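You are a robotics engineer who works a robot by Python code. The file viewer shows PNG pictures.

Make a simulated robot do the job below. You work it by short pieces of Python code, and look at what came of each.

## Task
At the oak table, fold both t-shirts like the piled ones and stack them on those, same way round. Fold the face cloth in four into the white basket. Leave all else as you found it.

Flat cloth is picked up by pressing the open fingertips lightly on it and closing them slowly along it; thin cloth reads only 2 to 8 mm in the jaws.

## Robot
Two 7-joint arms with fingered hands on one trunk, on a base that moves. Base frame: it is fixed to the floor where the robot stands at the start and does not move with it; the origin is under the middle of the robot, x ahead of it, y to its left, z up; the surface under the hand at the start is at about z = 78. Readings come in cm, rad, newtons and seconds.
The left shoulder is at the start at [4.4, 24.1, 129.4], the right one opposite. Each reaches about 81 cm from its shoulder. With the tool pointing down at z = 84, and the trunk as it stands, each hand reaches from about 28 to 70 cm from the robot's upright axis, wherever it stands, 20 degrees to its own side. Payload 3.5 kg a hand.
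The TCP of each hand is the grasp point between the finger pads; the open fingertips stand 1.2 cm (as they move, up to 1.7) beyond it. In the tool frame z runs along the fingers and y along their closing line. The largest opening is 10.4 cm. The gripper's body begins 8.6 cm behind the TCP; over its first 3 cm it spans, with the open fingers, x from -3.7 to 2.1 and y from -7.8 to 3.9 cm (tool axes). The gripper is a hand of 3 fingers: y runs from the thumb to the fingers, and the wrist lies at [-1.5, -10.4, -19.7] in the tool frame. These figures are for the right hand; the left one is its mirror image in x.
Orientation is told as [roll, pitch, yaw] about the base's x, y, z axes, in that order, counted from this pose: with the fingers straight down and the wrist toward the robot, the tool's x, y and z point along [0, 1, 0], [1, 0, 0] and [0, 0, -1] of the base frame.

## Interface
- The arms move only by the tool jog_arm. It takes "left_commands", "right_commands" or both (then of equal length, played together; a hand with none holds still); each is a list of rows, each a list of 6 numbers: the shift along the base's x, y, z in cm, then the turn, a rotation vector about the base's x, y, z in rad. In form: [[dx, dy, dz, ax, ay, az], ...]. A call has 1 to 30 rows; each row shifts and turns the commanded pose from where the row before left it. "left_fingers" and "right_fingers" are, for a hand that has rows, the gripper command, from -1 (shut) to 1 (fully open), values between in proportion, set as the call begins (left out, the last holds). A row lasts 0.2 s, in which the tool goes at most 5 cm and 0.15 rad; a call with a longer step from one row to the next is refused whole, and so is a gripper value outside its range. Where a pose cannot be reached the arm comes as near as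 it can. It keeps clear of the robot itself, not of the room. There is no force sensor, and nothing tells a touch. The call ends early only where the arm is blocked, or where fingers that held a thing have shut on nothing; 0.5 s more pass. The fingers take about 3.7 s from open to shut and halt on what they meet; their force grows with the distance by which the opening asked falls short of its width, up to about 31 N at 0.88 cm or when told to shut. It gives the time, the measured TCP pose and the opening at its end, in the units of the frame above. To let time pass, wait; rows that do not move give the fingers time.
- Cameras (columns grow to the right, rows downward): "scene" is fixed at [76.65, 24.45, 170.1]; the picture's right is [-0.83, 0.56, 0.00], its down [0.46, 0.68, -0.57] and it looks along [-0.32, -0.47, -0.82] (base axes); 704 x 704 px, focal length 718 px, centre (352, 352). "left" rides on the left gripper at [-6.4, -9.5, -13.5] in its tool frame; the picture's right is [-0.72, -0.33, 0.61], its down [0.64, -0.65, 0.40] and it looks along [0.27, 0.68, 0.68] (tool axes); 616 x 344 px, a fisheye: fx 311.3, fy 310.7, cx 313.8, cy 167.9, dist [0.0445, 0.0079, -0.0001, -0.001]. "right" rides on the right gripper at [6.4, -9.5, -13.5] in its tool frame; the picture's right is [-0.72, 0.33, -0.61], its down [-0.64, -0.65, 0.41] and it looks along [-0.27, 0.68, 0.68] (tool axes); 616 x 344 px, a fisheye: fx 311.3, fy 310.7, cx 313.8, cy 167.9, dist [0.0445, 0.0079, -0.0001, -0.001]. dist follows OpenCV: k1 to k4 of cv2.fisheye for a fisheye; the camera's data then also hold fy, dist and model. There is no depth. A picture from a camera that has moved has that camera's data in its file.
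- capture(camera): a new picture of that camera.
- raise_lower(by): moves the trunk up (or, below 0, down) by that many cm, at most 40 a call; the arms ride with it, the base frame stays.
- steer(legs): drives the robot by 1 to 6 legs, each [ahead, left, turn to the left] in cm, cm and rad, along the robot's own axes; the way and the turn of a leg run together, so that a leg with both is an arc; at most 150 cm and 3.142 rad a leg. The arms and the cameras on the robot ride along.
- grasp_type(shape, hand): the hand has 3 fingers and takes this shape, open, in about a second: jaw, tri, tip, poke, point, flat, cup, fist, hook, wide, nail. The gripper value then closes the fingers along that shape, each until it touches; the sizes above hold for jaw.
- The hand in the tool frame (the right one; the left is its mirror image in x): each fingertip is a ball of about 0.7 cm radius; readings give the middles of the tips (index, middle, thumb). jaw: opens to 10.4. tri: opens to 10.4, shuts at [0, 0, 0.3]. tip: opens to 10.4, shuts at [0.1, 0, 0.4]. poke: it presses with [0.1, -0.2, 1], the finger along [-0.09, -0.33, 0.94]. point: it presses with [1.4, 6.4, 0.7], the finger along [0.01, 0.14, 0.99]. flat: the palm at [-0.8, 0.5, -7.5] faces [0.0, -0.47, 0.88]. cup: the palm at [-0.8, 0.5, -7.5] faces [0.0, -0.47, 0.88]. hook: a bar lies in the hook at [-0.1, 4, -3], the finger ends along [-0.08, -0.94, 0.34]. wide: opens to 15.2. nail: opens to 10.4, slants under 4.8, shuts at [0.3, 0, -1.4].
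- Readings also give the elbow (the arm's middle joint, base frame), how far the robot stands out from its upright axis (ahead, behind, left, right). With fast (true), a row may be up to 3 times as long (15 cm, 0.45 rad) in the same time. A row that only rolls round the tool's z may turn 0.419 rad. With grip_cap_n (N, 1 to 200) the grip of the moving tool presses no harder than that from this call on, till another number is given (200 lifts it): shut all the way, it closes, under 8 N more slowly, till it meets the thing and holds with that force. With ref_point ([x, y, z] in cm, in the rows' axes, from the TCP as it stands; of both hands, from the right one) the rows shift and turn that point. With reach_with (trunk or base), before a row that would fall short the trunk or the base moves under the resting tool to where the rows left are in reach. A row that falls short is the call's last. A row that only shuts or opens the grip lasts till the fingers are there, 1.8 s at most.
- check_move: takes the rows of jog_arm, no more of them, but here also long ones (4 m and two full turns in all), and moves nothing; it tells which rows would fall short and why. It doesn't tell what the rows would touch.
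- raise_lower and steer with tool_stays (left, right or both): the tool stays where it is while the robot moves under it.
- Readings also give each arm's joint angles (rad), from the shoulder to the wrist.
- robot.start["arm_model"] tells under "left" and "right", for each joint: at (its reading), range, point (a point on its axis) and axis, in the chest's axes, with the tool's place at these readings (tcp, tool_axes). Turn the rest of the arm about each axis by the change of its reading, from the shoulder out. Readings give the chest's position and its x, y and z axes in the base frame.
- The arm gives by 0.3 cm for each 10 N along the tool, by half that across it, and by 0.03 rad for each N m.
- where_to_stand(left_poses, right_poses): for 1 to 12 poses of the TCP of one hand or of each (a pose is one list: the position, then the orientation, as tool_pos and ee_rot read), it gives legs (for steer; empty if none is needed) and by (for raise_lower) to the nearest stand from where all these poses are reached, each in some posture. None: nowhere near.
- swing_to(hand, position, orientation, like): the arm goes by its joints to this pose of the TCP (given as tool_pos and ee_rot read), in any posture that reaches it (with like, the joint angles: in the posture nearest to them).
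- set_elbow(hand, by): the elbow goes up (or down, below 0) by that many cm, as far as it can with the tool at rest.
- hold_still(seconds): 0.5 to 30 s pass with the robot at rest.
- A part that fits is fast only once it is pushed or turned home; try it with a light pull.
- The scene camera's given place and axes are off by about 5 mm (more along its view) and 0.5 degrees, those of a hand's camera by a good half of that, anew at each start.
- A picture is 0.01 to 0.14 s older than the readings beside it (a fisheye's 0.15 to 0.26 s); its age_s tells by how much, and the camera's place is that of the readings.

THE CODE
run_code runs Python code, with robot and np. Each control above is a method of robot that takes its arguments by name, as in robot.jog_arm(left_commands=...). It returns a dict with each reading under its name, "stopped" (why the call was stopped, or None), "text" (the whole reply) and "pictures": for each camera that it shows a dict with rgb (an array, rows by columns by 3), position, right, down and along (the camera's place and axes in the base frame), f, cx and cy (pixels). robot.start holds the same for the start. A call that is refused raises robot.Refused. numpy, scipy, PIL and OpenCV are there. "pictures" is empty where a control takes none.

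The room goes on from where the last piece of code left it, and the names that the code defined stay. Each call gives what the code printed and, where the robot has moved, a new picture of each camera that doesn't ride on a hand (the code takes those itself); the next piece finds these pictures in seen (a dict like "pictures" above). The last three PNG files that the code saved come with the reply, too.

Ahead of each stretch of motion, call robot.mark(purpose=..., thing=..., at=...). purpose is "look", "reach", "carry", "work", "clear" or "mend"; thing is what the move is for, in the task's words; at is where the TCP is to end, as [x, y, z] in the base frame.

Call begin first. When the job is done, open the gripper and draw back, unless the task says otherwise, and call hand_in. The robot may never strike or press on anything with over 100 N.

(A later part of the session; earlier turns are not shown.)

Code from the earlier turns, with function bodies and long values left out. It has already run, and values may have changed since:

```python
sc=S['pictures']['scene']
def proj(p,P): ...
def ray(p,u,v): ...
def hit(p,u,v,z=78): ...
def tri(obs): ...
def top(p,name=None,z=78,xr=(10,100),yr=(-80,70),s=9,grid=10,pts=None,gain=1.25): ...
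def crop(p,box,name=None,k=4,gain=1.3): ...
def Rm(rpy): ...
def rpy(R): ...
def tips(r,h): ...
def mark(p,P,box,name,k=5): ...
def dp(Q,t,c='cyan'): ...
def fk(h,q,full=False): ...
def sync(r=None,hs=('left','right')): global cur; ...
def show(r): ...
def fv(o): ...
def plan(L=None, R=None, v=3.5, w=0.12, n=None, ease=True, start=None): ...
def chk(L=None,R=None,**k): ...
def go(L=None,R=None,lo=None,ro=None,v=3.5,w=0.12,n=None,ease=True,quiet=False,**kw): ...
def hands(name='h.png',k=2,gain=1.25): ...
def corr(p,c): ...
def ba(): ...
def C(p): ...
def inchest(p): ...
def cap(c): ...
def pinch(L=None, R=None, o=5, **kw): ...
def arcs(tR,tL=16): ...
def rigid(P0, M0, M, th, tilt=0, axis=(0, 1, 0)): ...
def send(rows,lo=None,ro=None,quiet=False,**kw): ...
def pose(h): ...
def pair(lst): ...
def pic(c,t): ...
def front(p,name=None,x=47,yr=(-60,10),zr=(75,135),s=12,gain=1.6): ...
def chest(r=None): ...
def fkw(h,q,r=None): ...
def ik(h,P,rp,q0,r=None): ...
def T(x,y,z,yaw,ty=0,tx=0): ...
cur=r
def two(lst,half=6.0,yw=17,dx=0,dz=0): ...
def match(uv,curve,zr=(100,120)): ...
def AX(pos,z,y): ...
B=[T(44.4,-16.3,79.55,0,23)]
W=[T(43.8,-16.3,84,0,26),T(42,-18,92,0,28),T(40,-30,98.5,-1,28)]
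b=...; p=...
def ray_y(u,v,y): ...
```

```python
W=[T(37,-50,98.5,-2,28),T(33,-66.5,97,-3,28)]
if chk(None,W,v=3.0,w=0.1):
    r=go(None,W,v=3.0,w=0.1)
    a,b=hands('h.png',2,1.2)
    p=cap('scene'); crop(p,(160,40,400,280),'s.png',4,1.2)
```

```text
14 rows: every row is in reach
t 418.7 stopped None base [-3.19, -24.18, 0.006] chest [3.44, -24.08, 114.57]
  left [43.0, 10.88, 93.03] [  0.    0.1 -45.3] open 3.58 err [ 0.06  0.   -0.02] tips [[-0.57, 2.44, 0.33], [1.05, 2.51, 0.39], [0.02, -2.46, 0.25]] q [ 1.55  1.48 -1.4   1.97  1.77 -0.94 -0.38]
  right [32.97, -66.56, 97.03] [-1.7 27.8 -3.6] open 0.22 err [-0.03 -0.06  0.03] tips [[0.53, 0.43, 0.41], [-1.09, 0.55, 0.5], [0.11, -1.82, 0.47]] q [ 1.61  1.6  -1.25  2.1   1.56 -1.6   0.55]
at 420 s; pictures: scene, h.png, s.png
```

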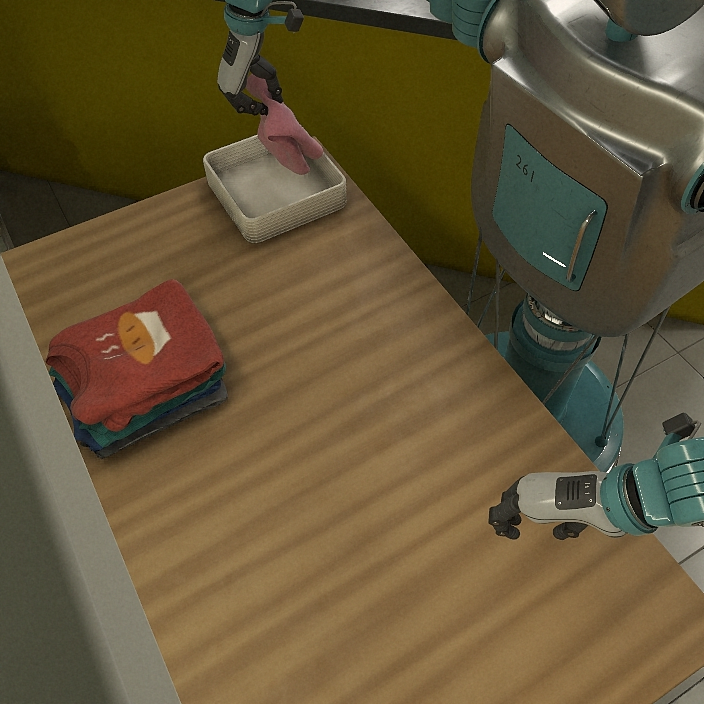

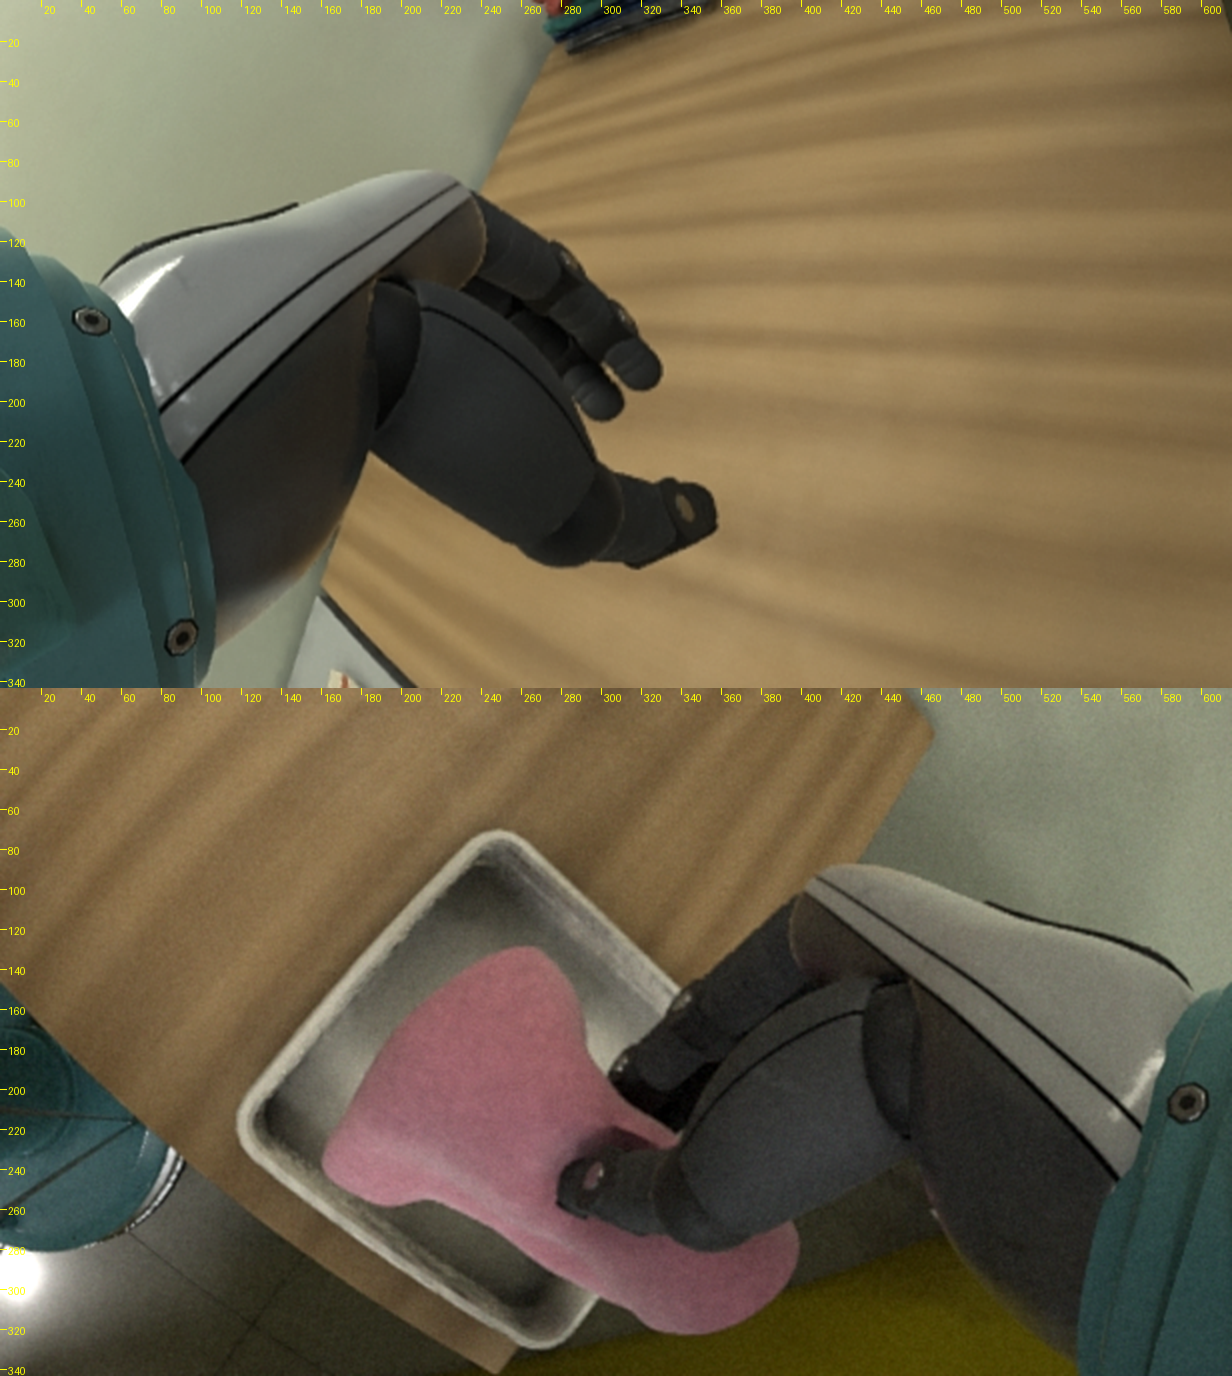

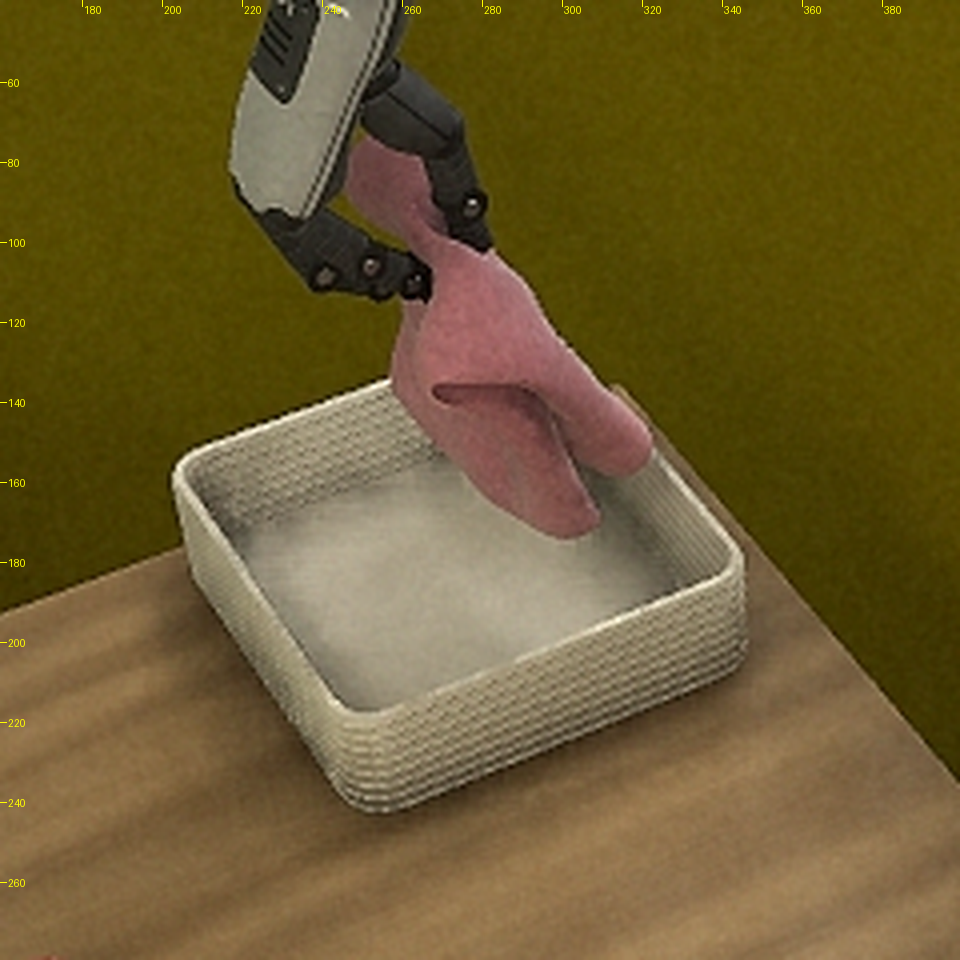

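```python
show(cur)
print('far-left',tri([(C(p),249,218),(C(b),249,73)]))
print('near-left',tri([(C(p),344,180),(C(b),121,216)]))
print('upper L',tri([(C(p),321,153),(C(b),163,237)]))
for y in(-59,-60,-61): print('lower L',ray_y(304,173,y))
for y in(-72,-73,-74): print('lower R',ray_y(258,136,y))
top(C(b),'t2.png',z=84.5,xr=(18,48),yr=(-82,-52),s=30,grid=2,gain=1.2)
top(C(sc),'t.png',z=84.5,xr=(18,48),yr=(-82,-52),s=30,grid=2,gain=1.2)
```

```text
t 418.7 stopped None base [-3.19, -24.18, 0.006] chest [3.44, -24.08, 114.57]
  left [43.0, 10.88, 93.03] [  0.    0.1 -45.3] open 3.58 err [ 0.06  0.   -0.02] tips [[-0.57, 2.44, 0.33], [1.05, 2.51, 0.39], [0.02, -2.46, 0.25]] q [ 1.55  1.48 -1.4   1.97  1.77 -0.94 -0.38]
  right [32.97, -66.56, 97.03] [-1.7 27.8 -3.6] open 0.22 err [-0.03 -0.06  0.03] tips [[0.53, 0.43, 0.41], [-1.09, 0.55, 0.5], [0.11, -1.82, 0.47]] q [ 1.61  1.6  -1.25  2.1   1.56 -1.6   0.55]
far-left (array([ 43.05428506, -58.19399886,  83.9875349 ]), [array([-0.6, -0.2]), array([-1. ,  0.3])])
near-left (array([ 24.89488255, -56.97101111,  84.05766898]), [array([-1. ,  0.3]), array([-1.7,  1.2])])
upper L (array([ 26.58070437, -61.0387318 ,  88.04178502]), [array([ 0.5, -0.1]), array([ 1. , -0.6])])
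lower L [ 31.4 -59.   87.4]
lower L [ 30.9 -60.   86.4]
lower L [ 30.3 -61.   85.4]
lower R [ 33.  -72.   87.2]
lower R [ 32.6 -73.   86.4]
lower R [ 32.1 -74.   85.5]
at 420 s; pictures: t2.png, t.png
```

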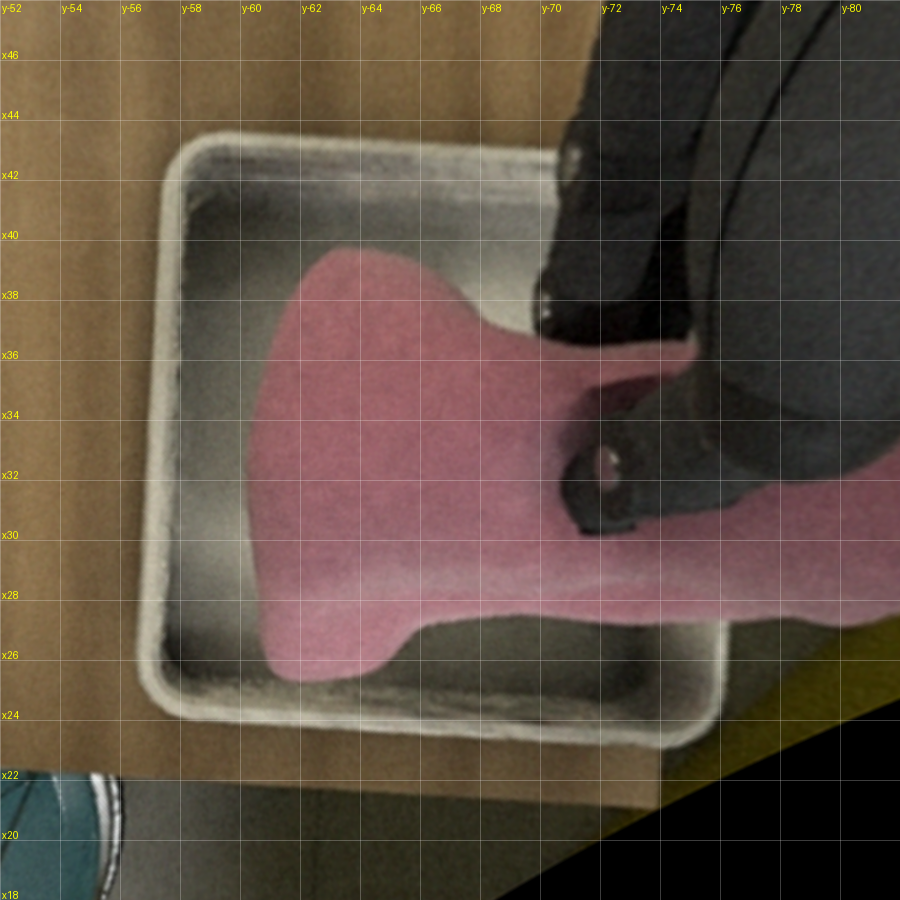

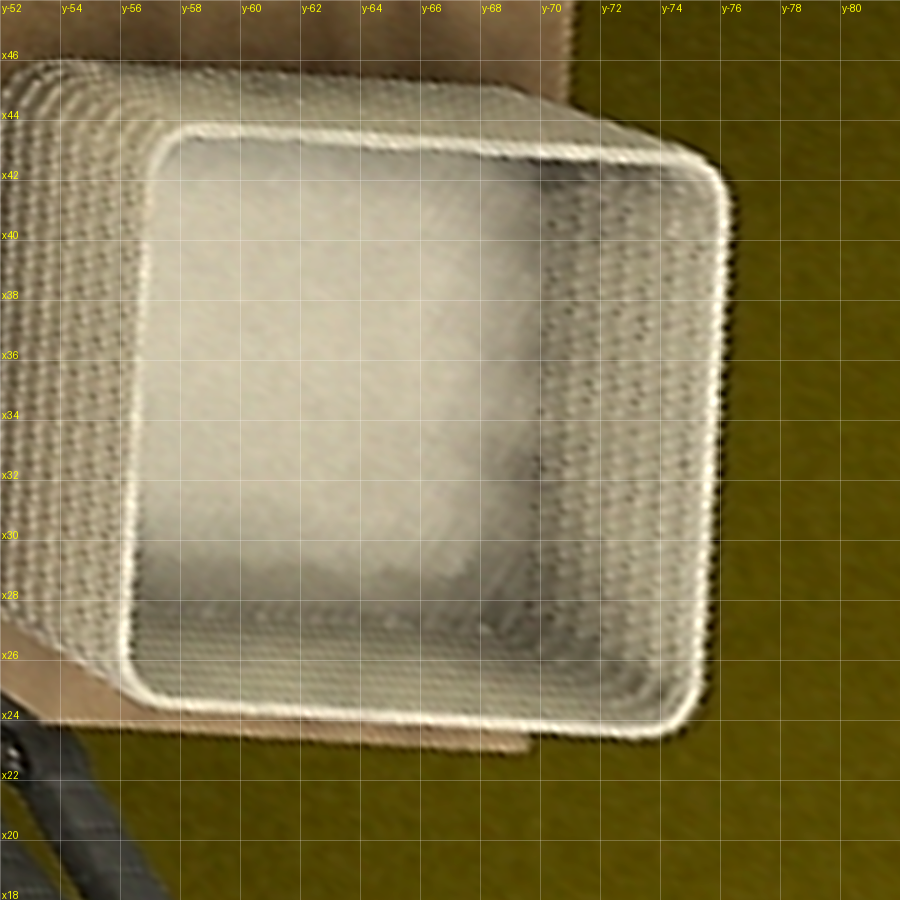

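```python
W=[T(32.4,-66.8,91.6,-3,28),T(27.8,-66.6,90.2,-3,28),T(29.2,-66.65,88.6,-3,26),T(32,-66.8,87.3,-3,21),T(35,-66.9,85.2,-3,14),T(37.0,-67.0,82.2,-3,7)]
if chk(None,W,v=1.1,w=0.08):
    robot.mark(purpose='carry',thing='face cloth',at=[37,-67,82.2])
    r=go(None,W,v=1.1,w=0.08)
    a,b=hands('h.png',2,1.2)
    p=cap('scene'); crop(p,(180,80,380,260),'s.png',5,1.2)
```

```text
23 rows: every row is in reach
t 424.7 stopped None base [-3.19, -24.18, 0.006] chest [3.44, -24.08, 114.57]
  left [43.0, 10.89, 93.03] [  0.    0.1 -45.3] open 3.58 err [ 0.06  0.01 -0.02] tips [[-0.57, 2.44, 0.33], [1.05, 2.51, 0.39], [0.02, -2.46, 0.25]] q [ 1.55  1.48 -1.4   1.97  1.77 -0.94 -0.38]
  right [37.06, -67.01, 82.21] [-0.5  6.9 -3.1] open 0.06 err [ 0.06 -0.01  0.01] tips [[0.07, 0.43, 0.41], [-1.09, 0.55, 0.5], [0.17, -1.65, 0.44]] q [ 1.42  1.67 -1.67  2.15  0.94 -0.79  0.81]
at 425 s; pictures: scene, h.png, s.png
```

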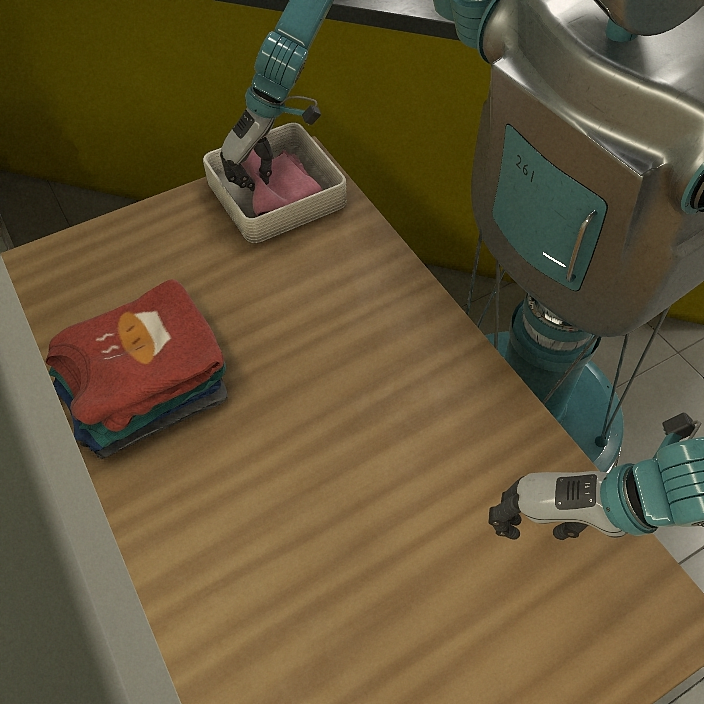

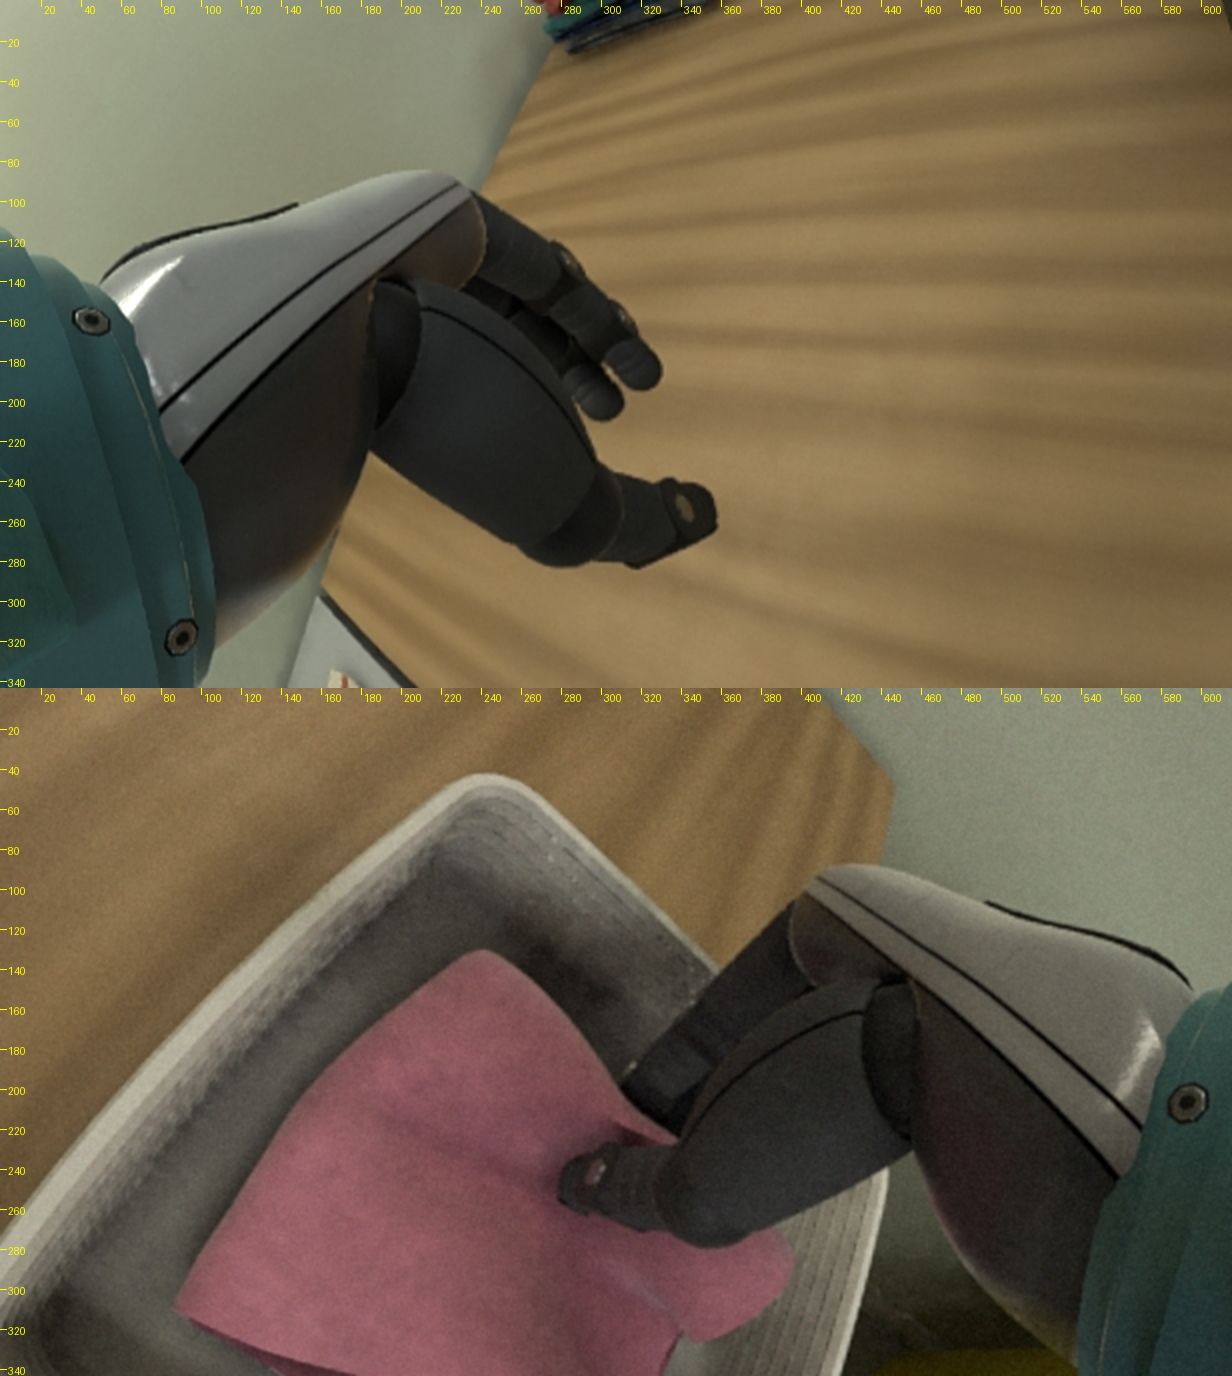

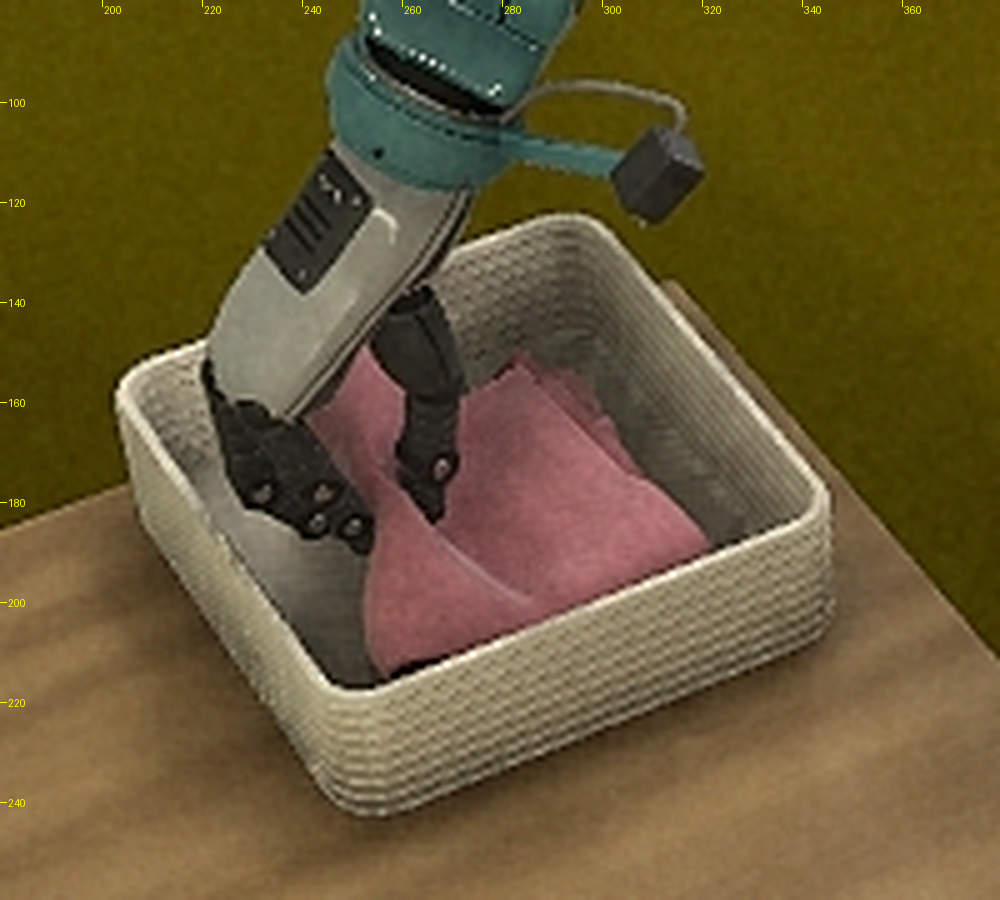

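```python
W1=[T(37.8,-67.0,82.9,-3,1)]
W2=[T(39.0,-67.05,85.0,-3,-3),T(39.5,-67,90,-3,-3)]
if chk(None,W1+W2,v=1.5):
    robot.mark(purpose='clear',thing='face cloth',at=[39.5,-67,90])
    r=go(None,W1,ro=3.8,n=6,ease=False)
    a,b=hands('h.png',2,1.2)
    p=cap('scene'); crop(p,(180,80,380,260),'s.png',5,1.2)
```

```text
8 rows: every row is in reach
t 426.5 stopped None base [-3.19, -24.18, 0.006] chest [3.44, -24.08, 114.57]
  left [43.0, 10.88, 93.04] [  0.    0.1 -45.3] open 3.58 err [ 0.06  0.   -0.01] tips [[-0.57, 2.44, 0.33], [1.05, 2.51, 0.39], [0.02, -2.46, 0.25]] q [ 1.55  1.48 -1.4   1.97  1.77 -0.94 -0.38]
  right [37.78, -67.01, 82.96] [-0.1  1.  -3. ] open 4.0 err [-0.02 -0.01  0.06] tips [[0.61, 2.81, 0.32], [-1.07, 2.63, 0.38], [0.08, -2.71, 0.22]] q [ 1.41  1.71 -1.69  2.19  0.8  -0.7   0.91]
at 427 s; pictures: scene, h.png, s.png
```

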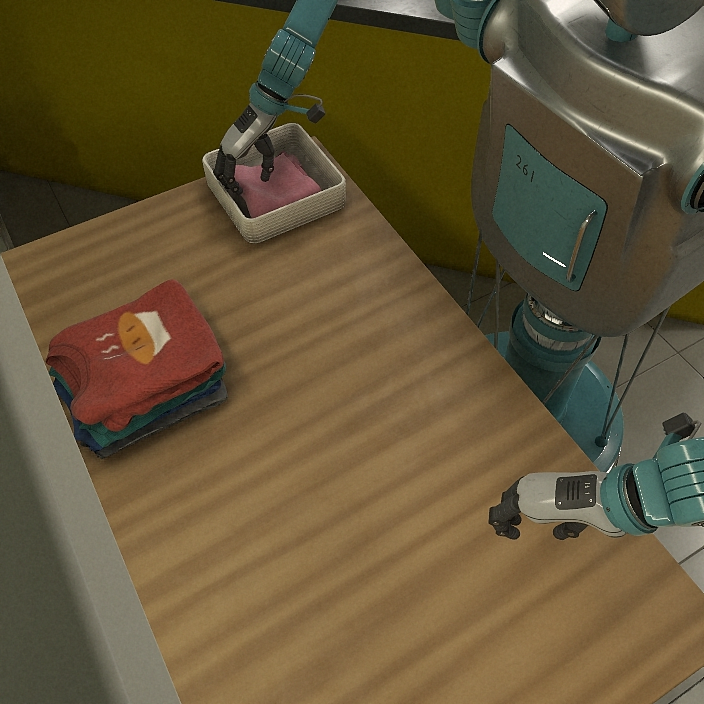

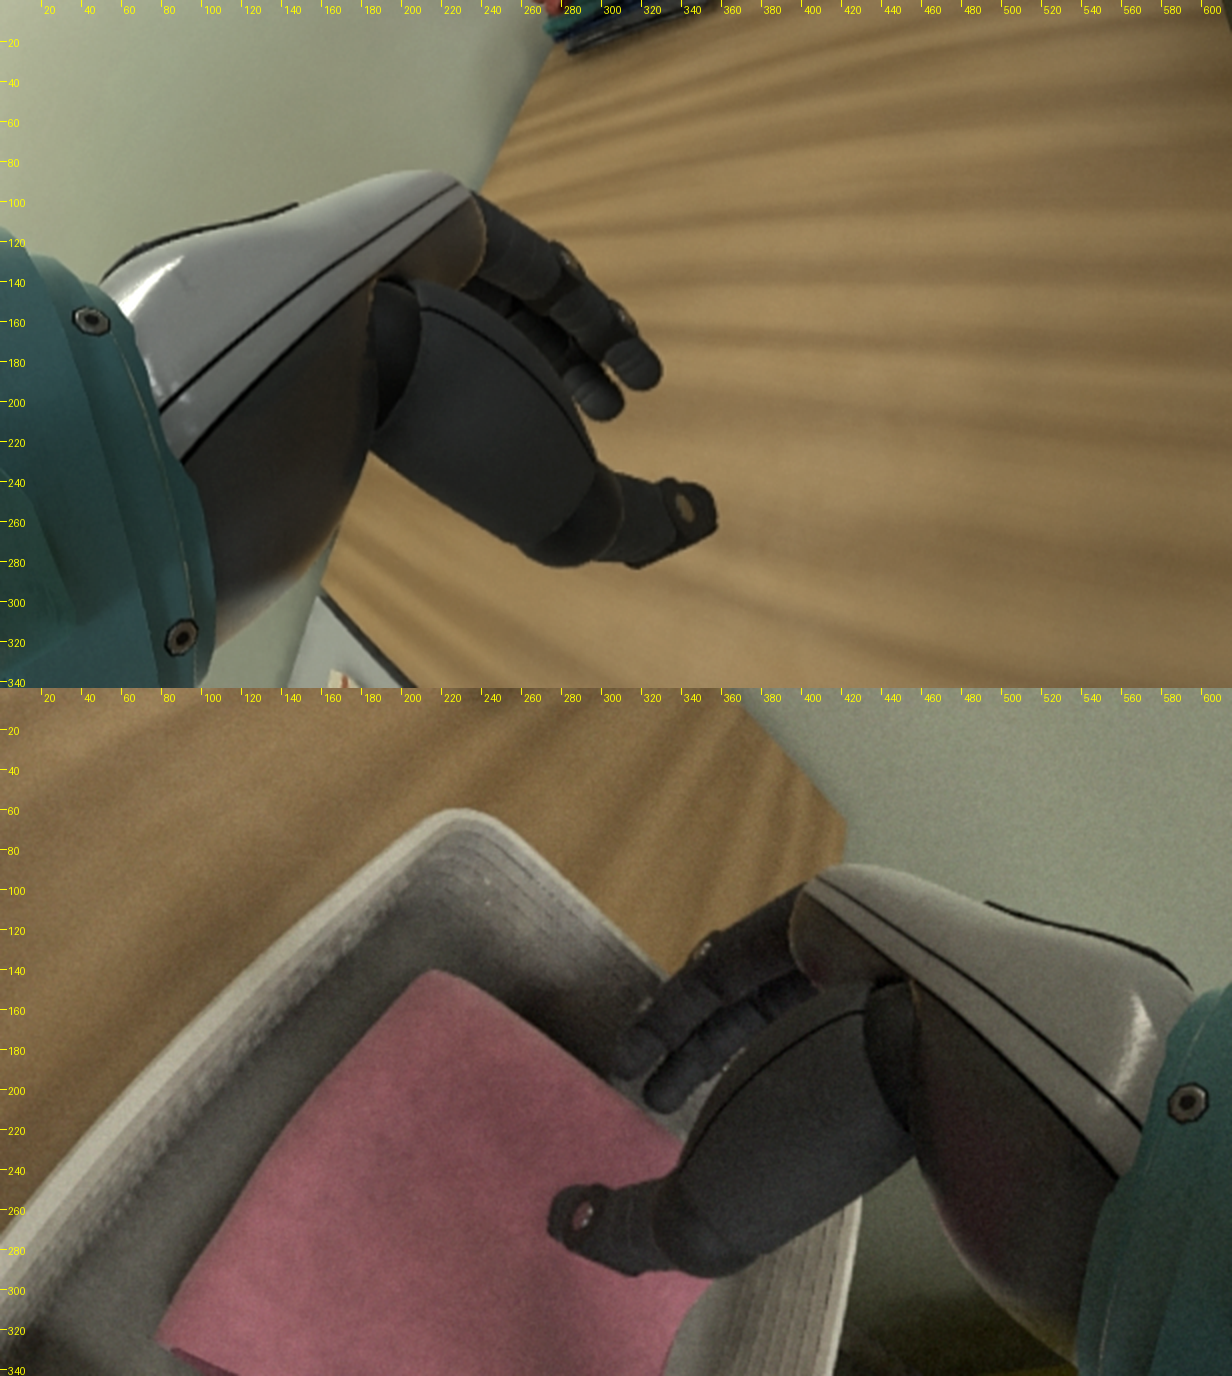

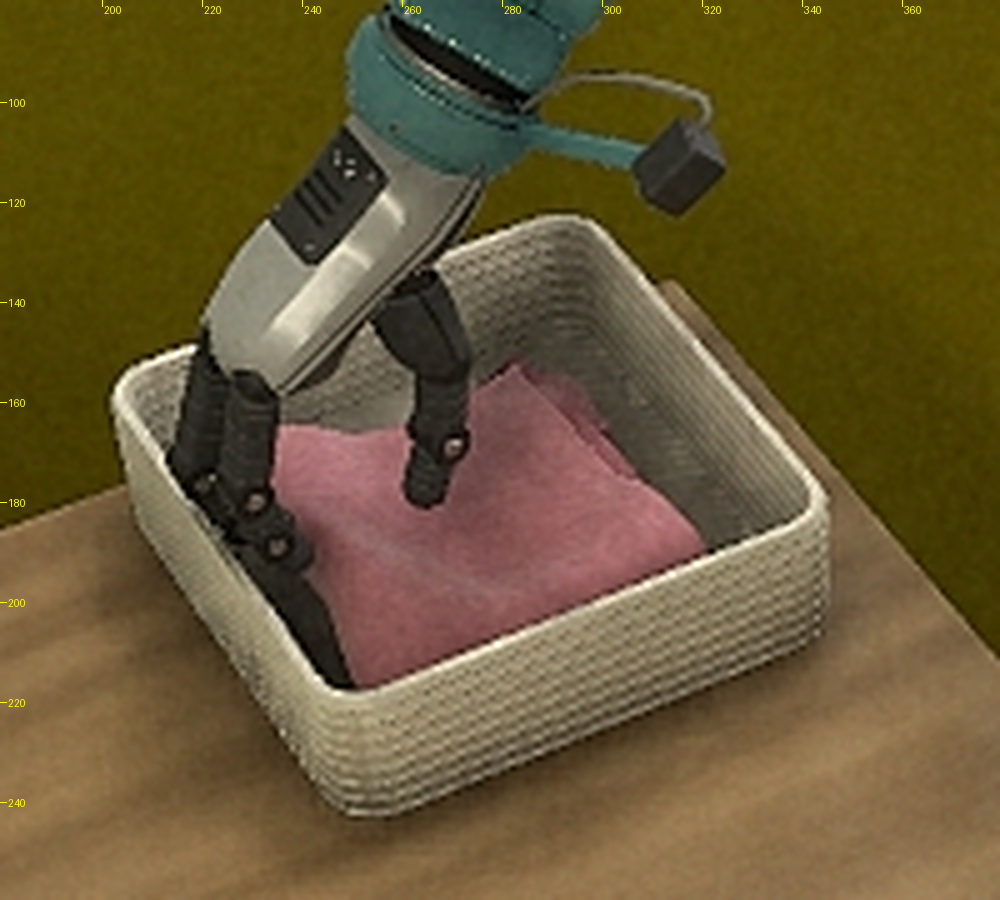

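```python
W2=[T(37.2,-67.0,85.5,-3,1),T(37,-66.5,92,-3,3),T(35,-64,98,-3,12)]
if chk(None,W2,v=2.2):
    robot.mark(purpose='clear',thing='face cloth',at=[35,-64,98])
    r=go(None,W2,v=2.2)
    a,b=hands('h.png',2,1.2)
    p=cap('scene'); crop(p,(180,80,380,260),'s.png',5,1.2)
    top(C(b),'t2.png',z=80.3,xr=(18,48),yr=(-82,-52),s=30,grid=2,gain=1.2)
```

```text
9 rows: every row is in reach
t 428.8 stopped None base [-3.19, -24.18, 0.006] chest [3.39, -24.08, 114.68]
  left [43.0, 10.88, 93.04] [  0.    0.1 -45.3] open 3.58 err [ 0.06  0.   -0.01] tips [[-0.57, 2.44, 0.33], [1.05, 2.51, 0.39], [0.02, -2.46, 0.25]] q [ 1.54  1.48 -1.4   1.97  1.76 -0.93 -0.38]
  right [34.96, -64.07, 98.07] [-0.8 12.1 -3.3] open 4.0 err [-0.04 -0.07  0.07] tips [[0.61, 2.81, 0.32], [-1.07, 2.63, 0.38], [0.08, -2.71, 0.22]] q [ 1.64  1.7  -1.26  2.29  1.44 -1.37  0.67]
at 429 s; pictures: scene, h.png, s.png, t2.png
```

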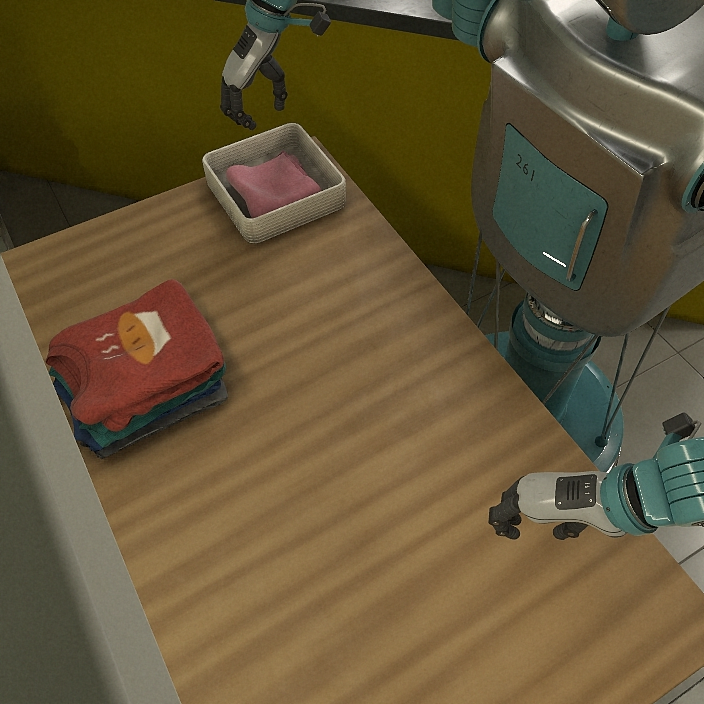

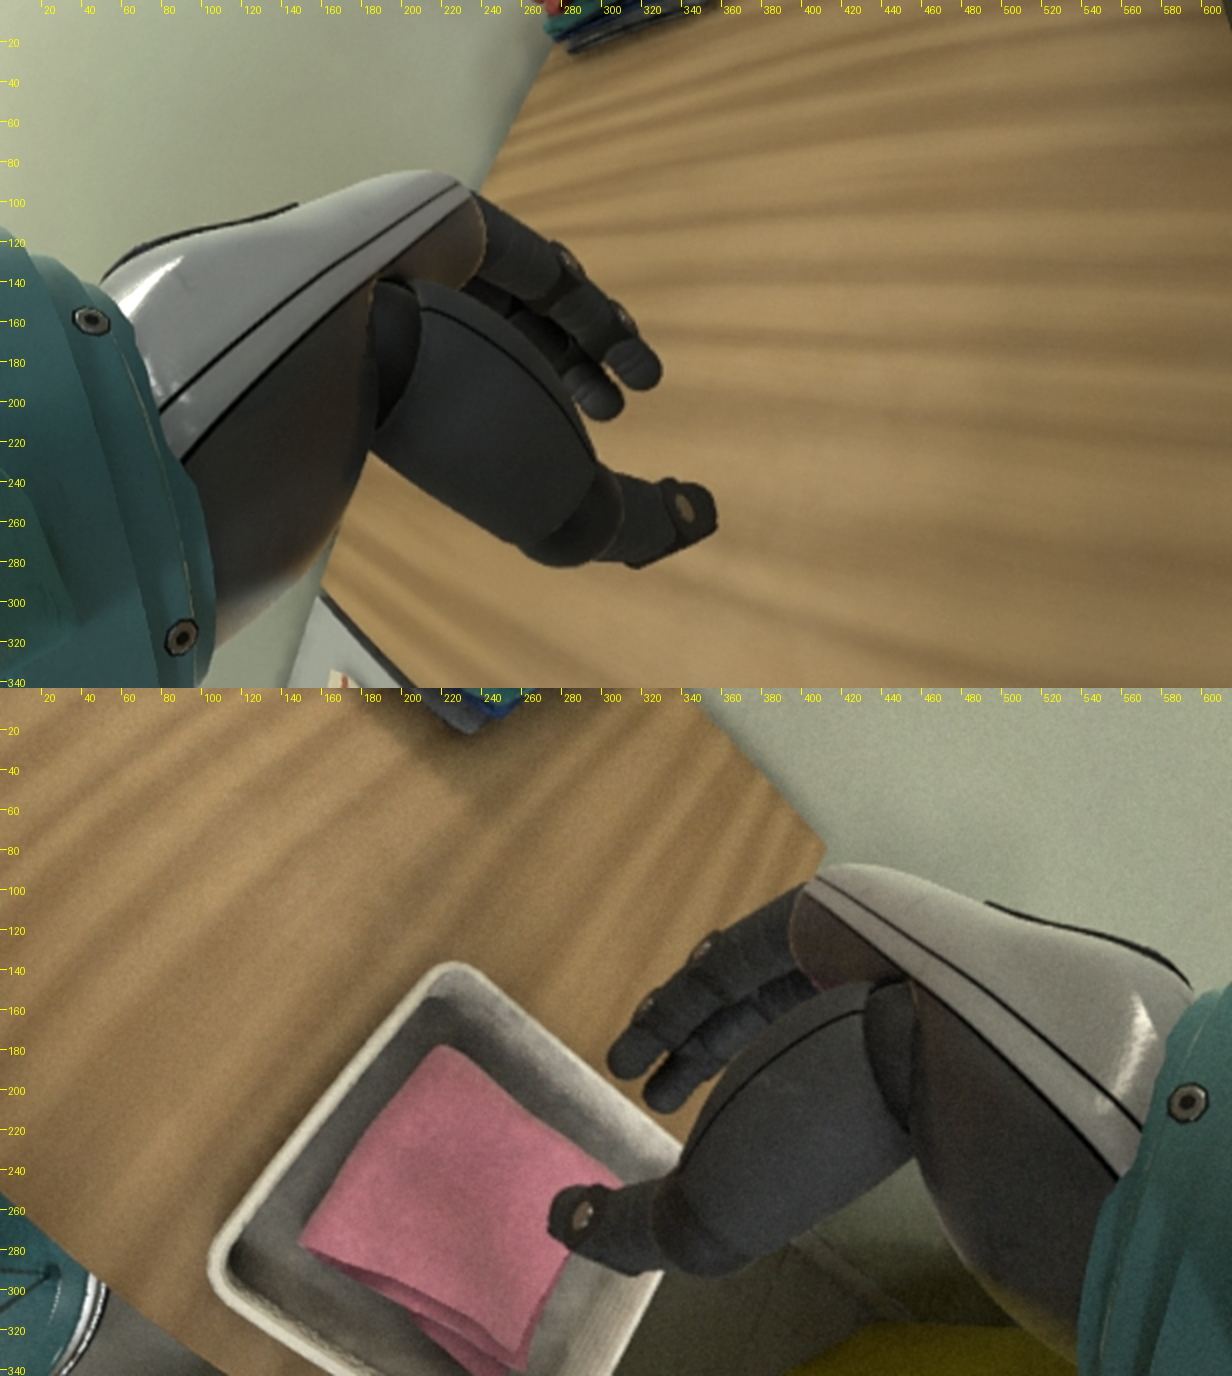

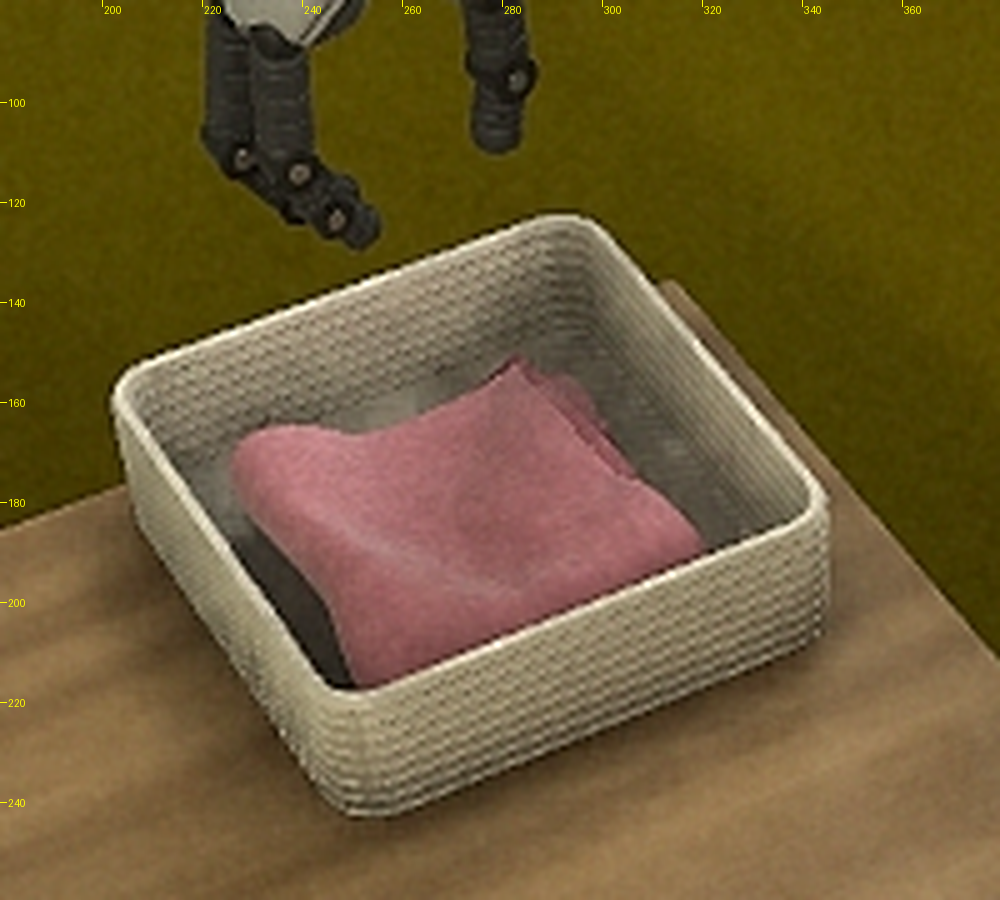

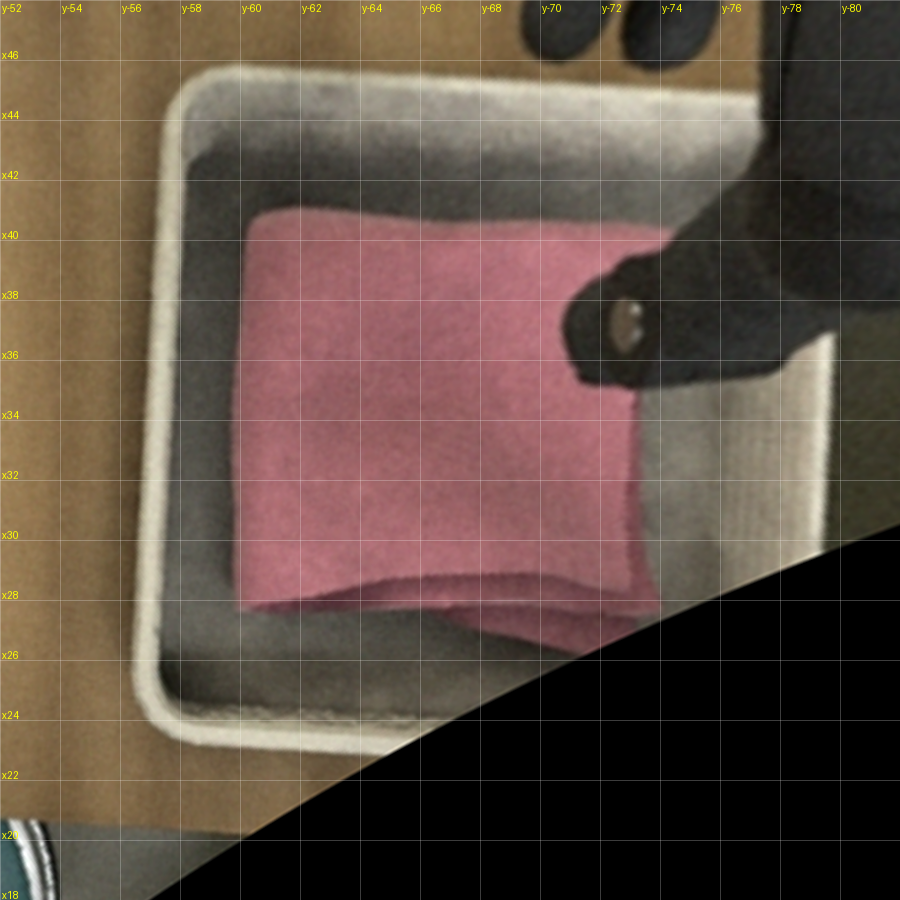

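```python
def avg(cam,n=6):
    ps=[cap(cam) for _ in range(n)]
    q=dict(ps[-1]); q['rgb']=np.mean([x['rgb'].astype(float) for x in ps],0).astype(np.uint8); return q
b=avg('right'); p=avg('scene')
crop(b,(130,160,330,344),'z.png',6,1.5)
crop(p,(215,135,335,230),'s.png',9,1.4)
print('top right near corner',tri([(C(p),283,152),(C(b),259,331)]))
print('top left near corner',tri([(C(p),321,189),(C(b),149,275)]))
print('far right',hit(C(p),228,168,80.5))
```

```text
top right near corner (array([ 28.37447859, -72.53157825,  81.24761643]), [array([-1.1, -0.4]), array([-1.9,  0.6])])
top left near corner (array([ 27.87647055, -59.72009818,  81.49142014]), [array([-0.3, -0. ]), array([-0.5,  0.3])])
far right [ 38.55980975 -74.95358624  80.5       ]
at 429 s; pictures: z.png, s.png
```

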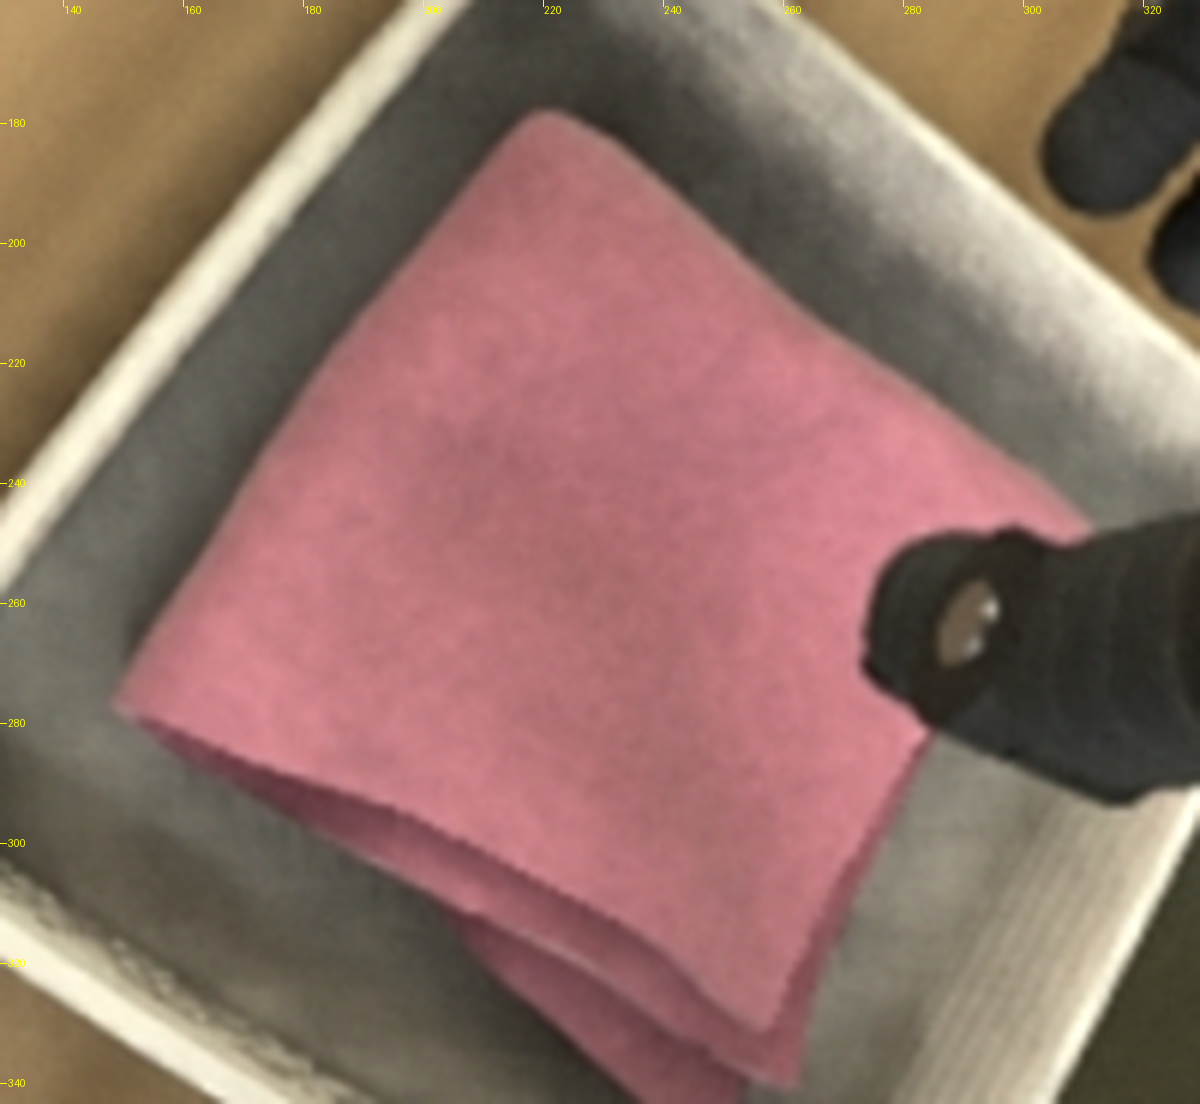

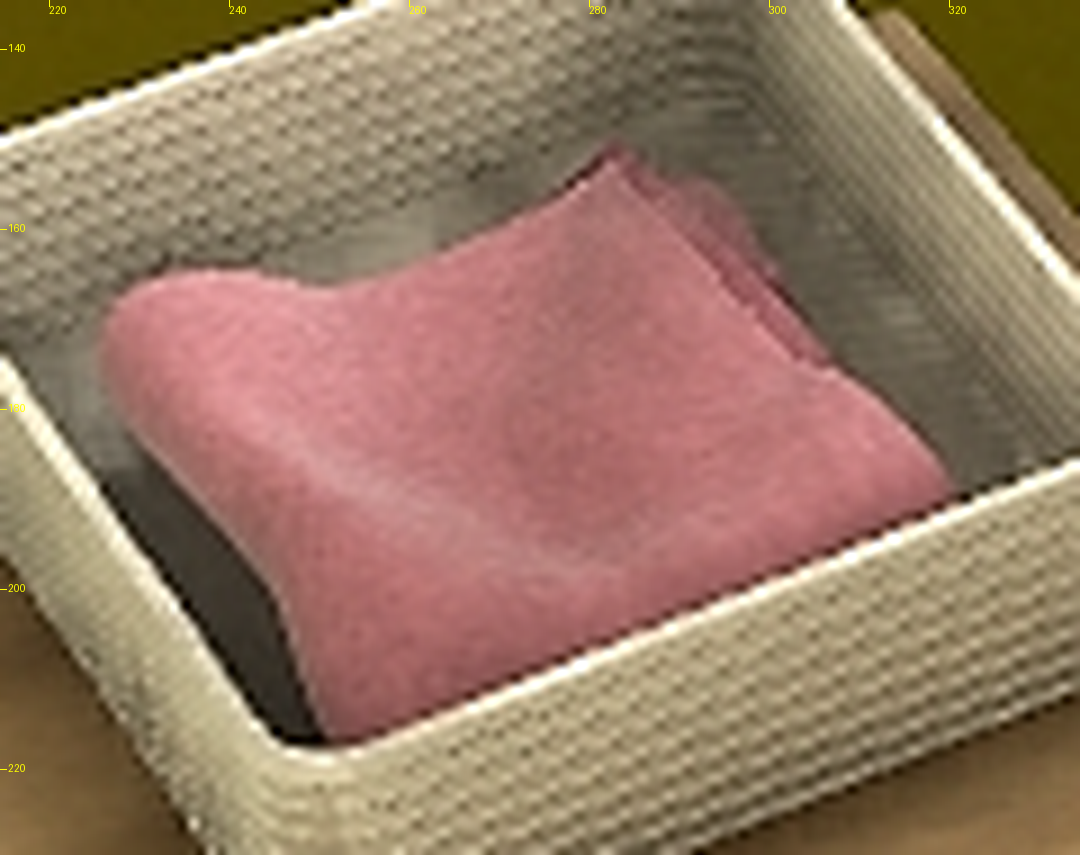

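```python
def curve(ptsA,camA,ptsB,camB):
    # for each point in A, find z such that its projection in B lies on polyline ptsB
    B=np.array(ptsB,float); D=np.vstack([np.linspace(B[i],B[i+1],30) for i in range(len(B)-1)])
    for u,v in ptsA:
        best=None
        for z in np.arange(78,85,0.05):
            P=hit(camA,u,v,z); q=np.array(proj(camB,P)).ravel()[:2]
            d=np.linalg.norm(D-q,axis=1).min()
            if best is None or d<best[0]: best=(d,P)
        print((u,v),best[1].round(1),round(best[0],2))
print('top edge')
curve([(152,277),(165,284),(180,289),(195,293),(215,303),(238,315),(257,331)],C(b),[(282.7,152.5),(292,162),(303,175),(307,175.5),(313,180),(318,186),(321,190)],C(p))
print('second layer')
curve([(210,312),(228,321),(245,333),(262,341)],C(b),[(282.5,150),(289,155),(296,161.5),(302,168),(307,175)],C(p))
print('lower half edge')
curve([(207,317),(215,325),(226,334),(236,343)],C(b),[(289,154.5),(293,154.5),(297,158),(300,164),(302,168)],C(p))
print(C(b)['position'] if isinstance(C(b),dict) else b['position'])
```

```text
top edge
(152, 277) [ 27.9 -60.1  81.5] 0.07
(165, 284) [ 28.  -61.4  81.9] 0.07
(180, 289) [ 28.4 -62.9  82.2] 0.1
(195, 293) [ 28.8 -64.4  81.8] 0.17
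(215, 303) [ 28.9 -66.5  82.3] 0.14
(238, 315) [ 29.  -69.2  82.5] 0.15
(257, 331) [ 28.4 -72.6  81.1] 1.02
second layer
(210, 312) [ 27.9 -66.7  81.7] 0.04
(228, 321) [ 28.  -68.8  81.8] 0.01
(245, 333) [ 27.6 -71.5  80.9] 0.04
(262, 341) [ 27.6 -74.1  80.3] 0.94
lower half edge
(207, 317) [ 27.3 -67.   80.7] 0.61
(215, 325) [ 26.9 -68.3  80.2] 0.04
(226, 334) [ 26.6 -69.8  80.4] 0.07
(236, 343) [ 26.1 -71.6  79.7] 0.06
[ 28.79086235 -57.07472538 113.216594  ]
at 429 s; pictures: none, as the robot has not moved
```

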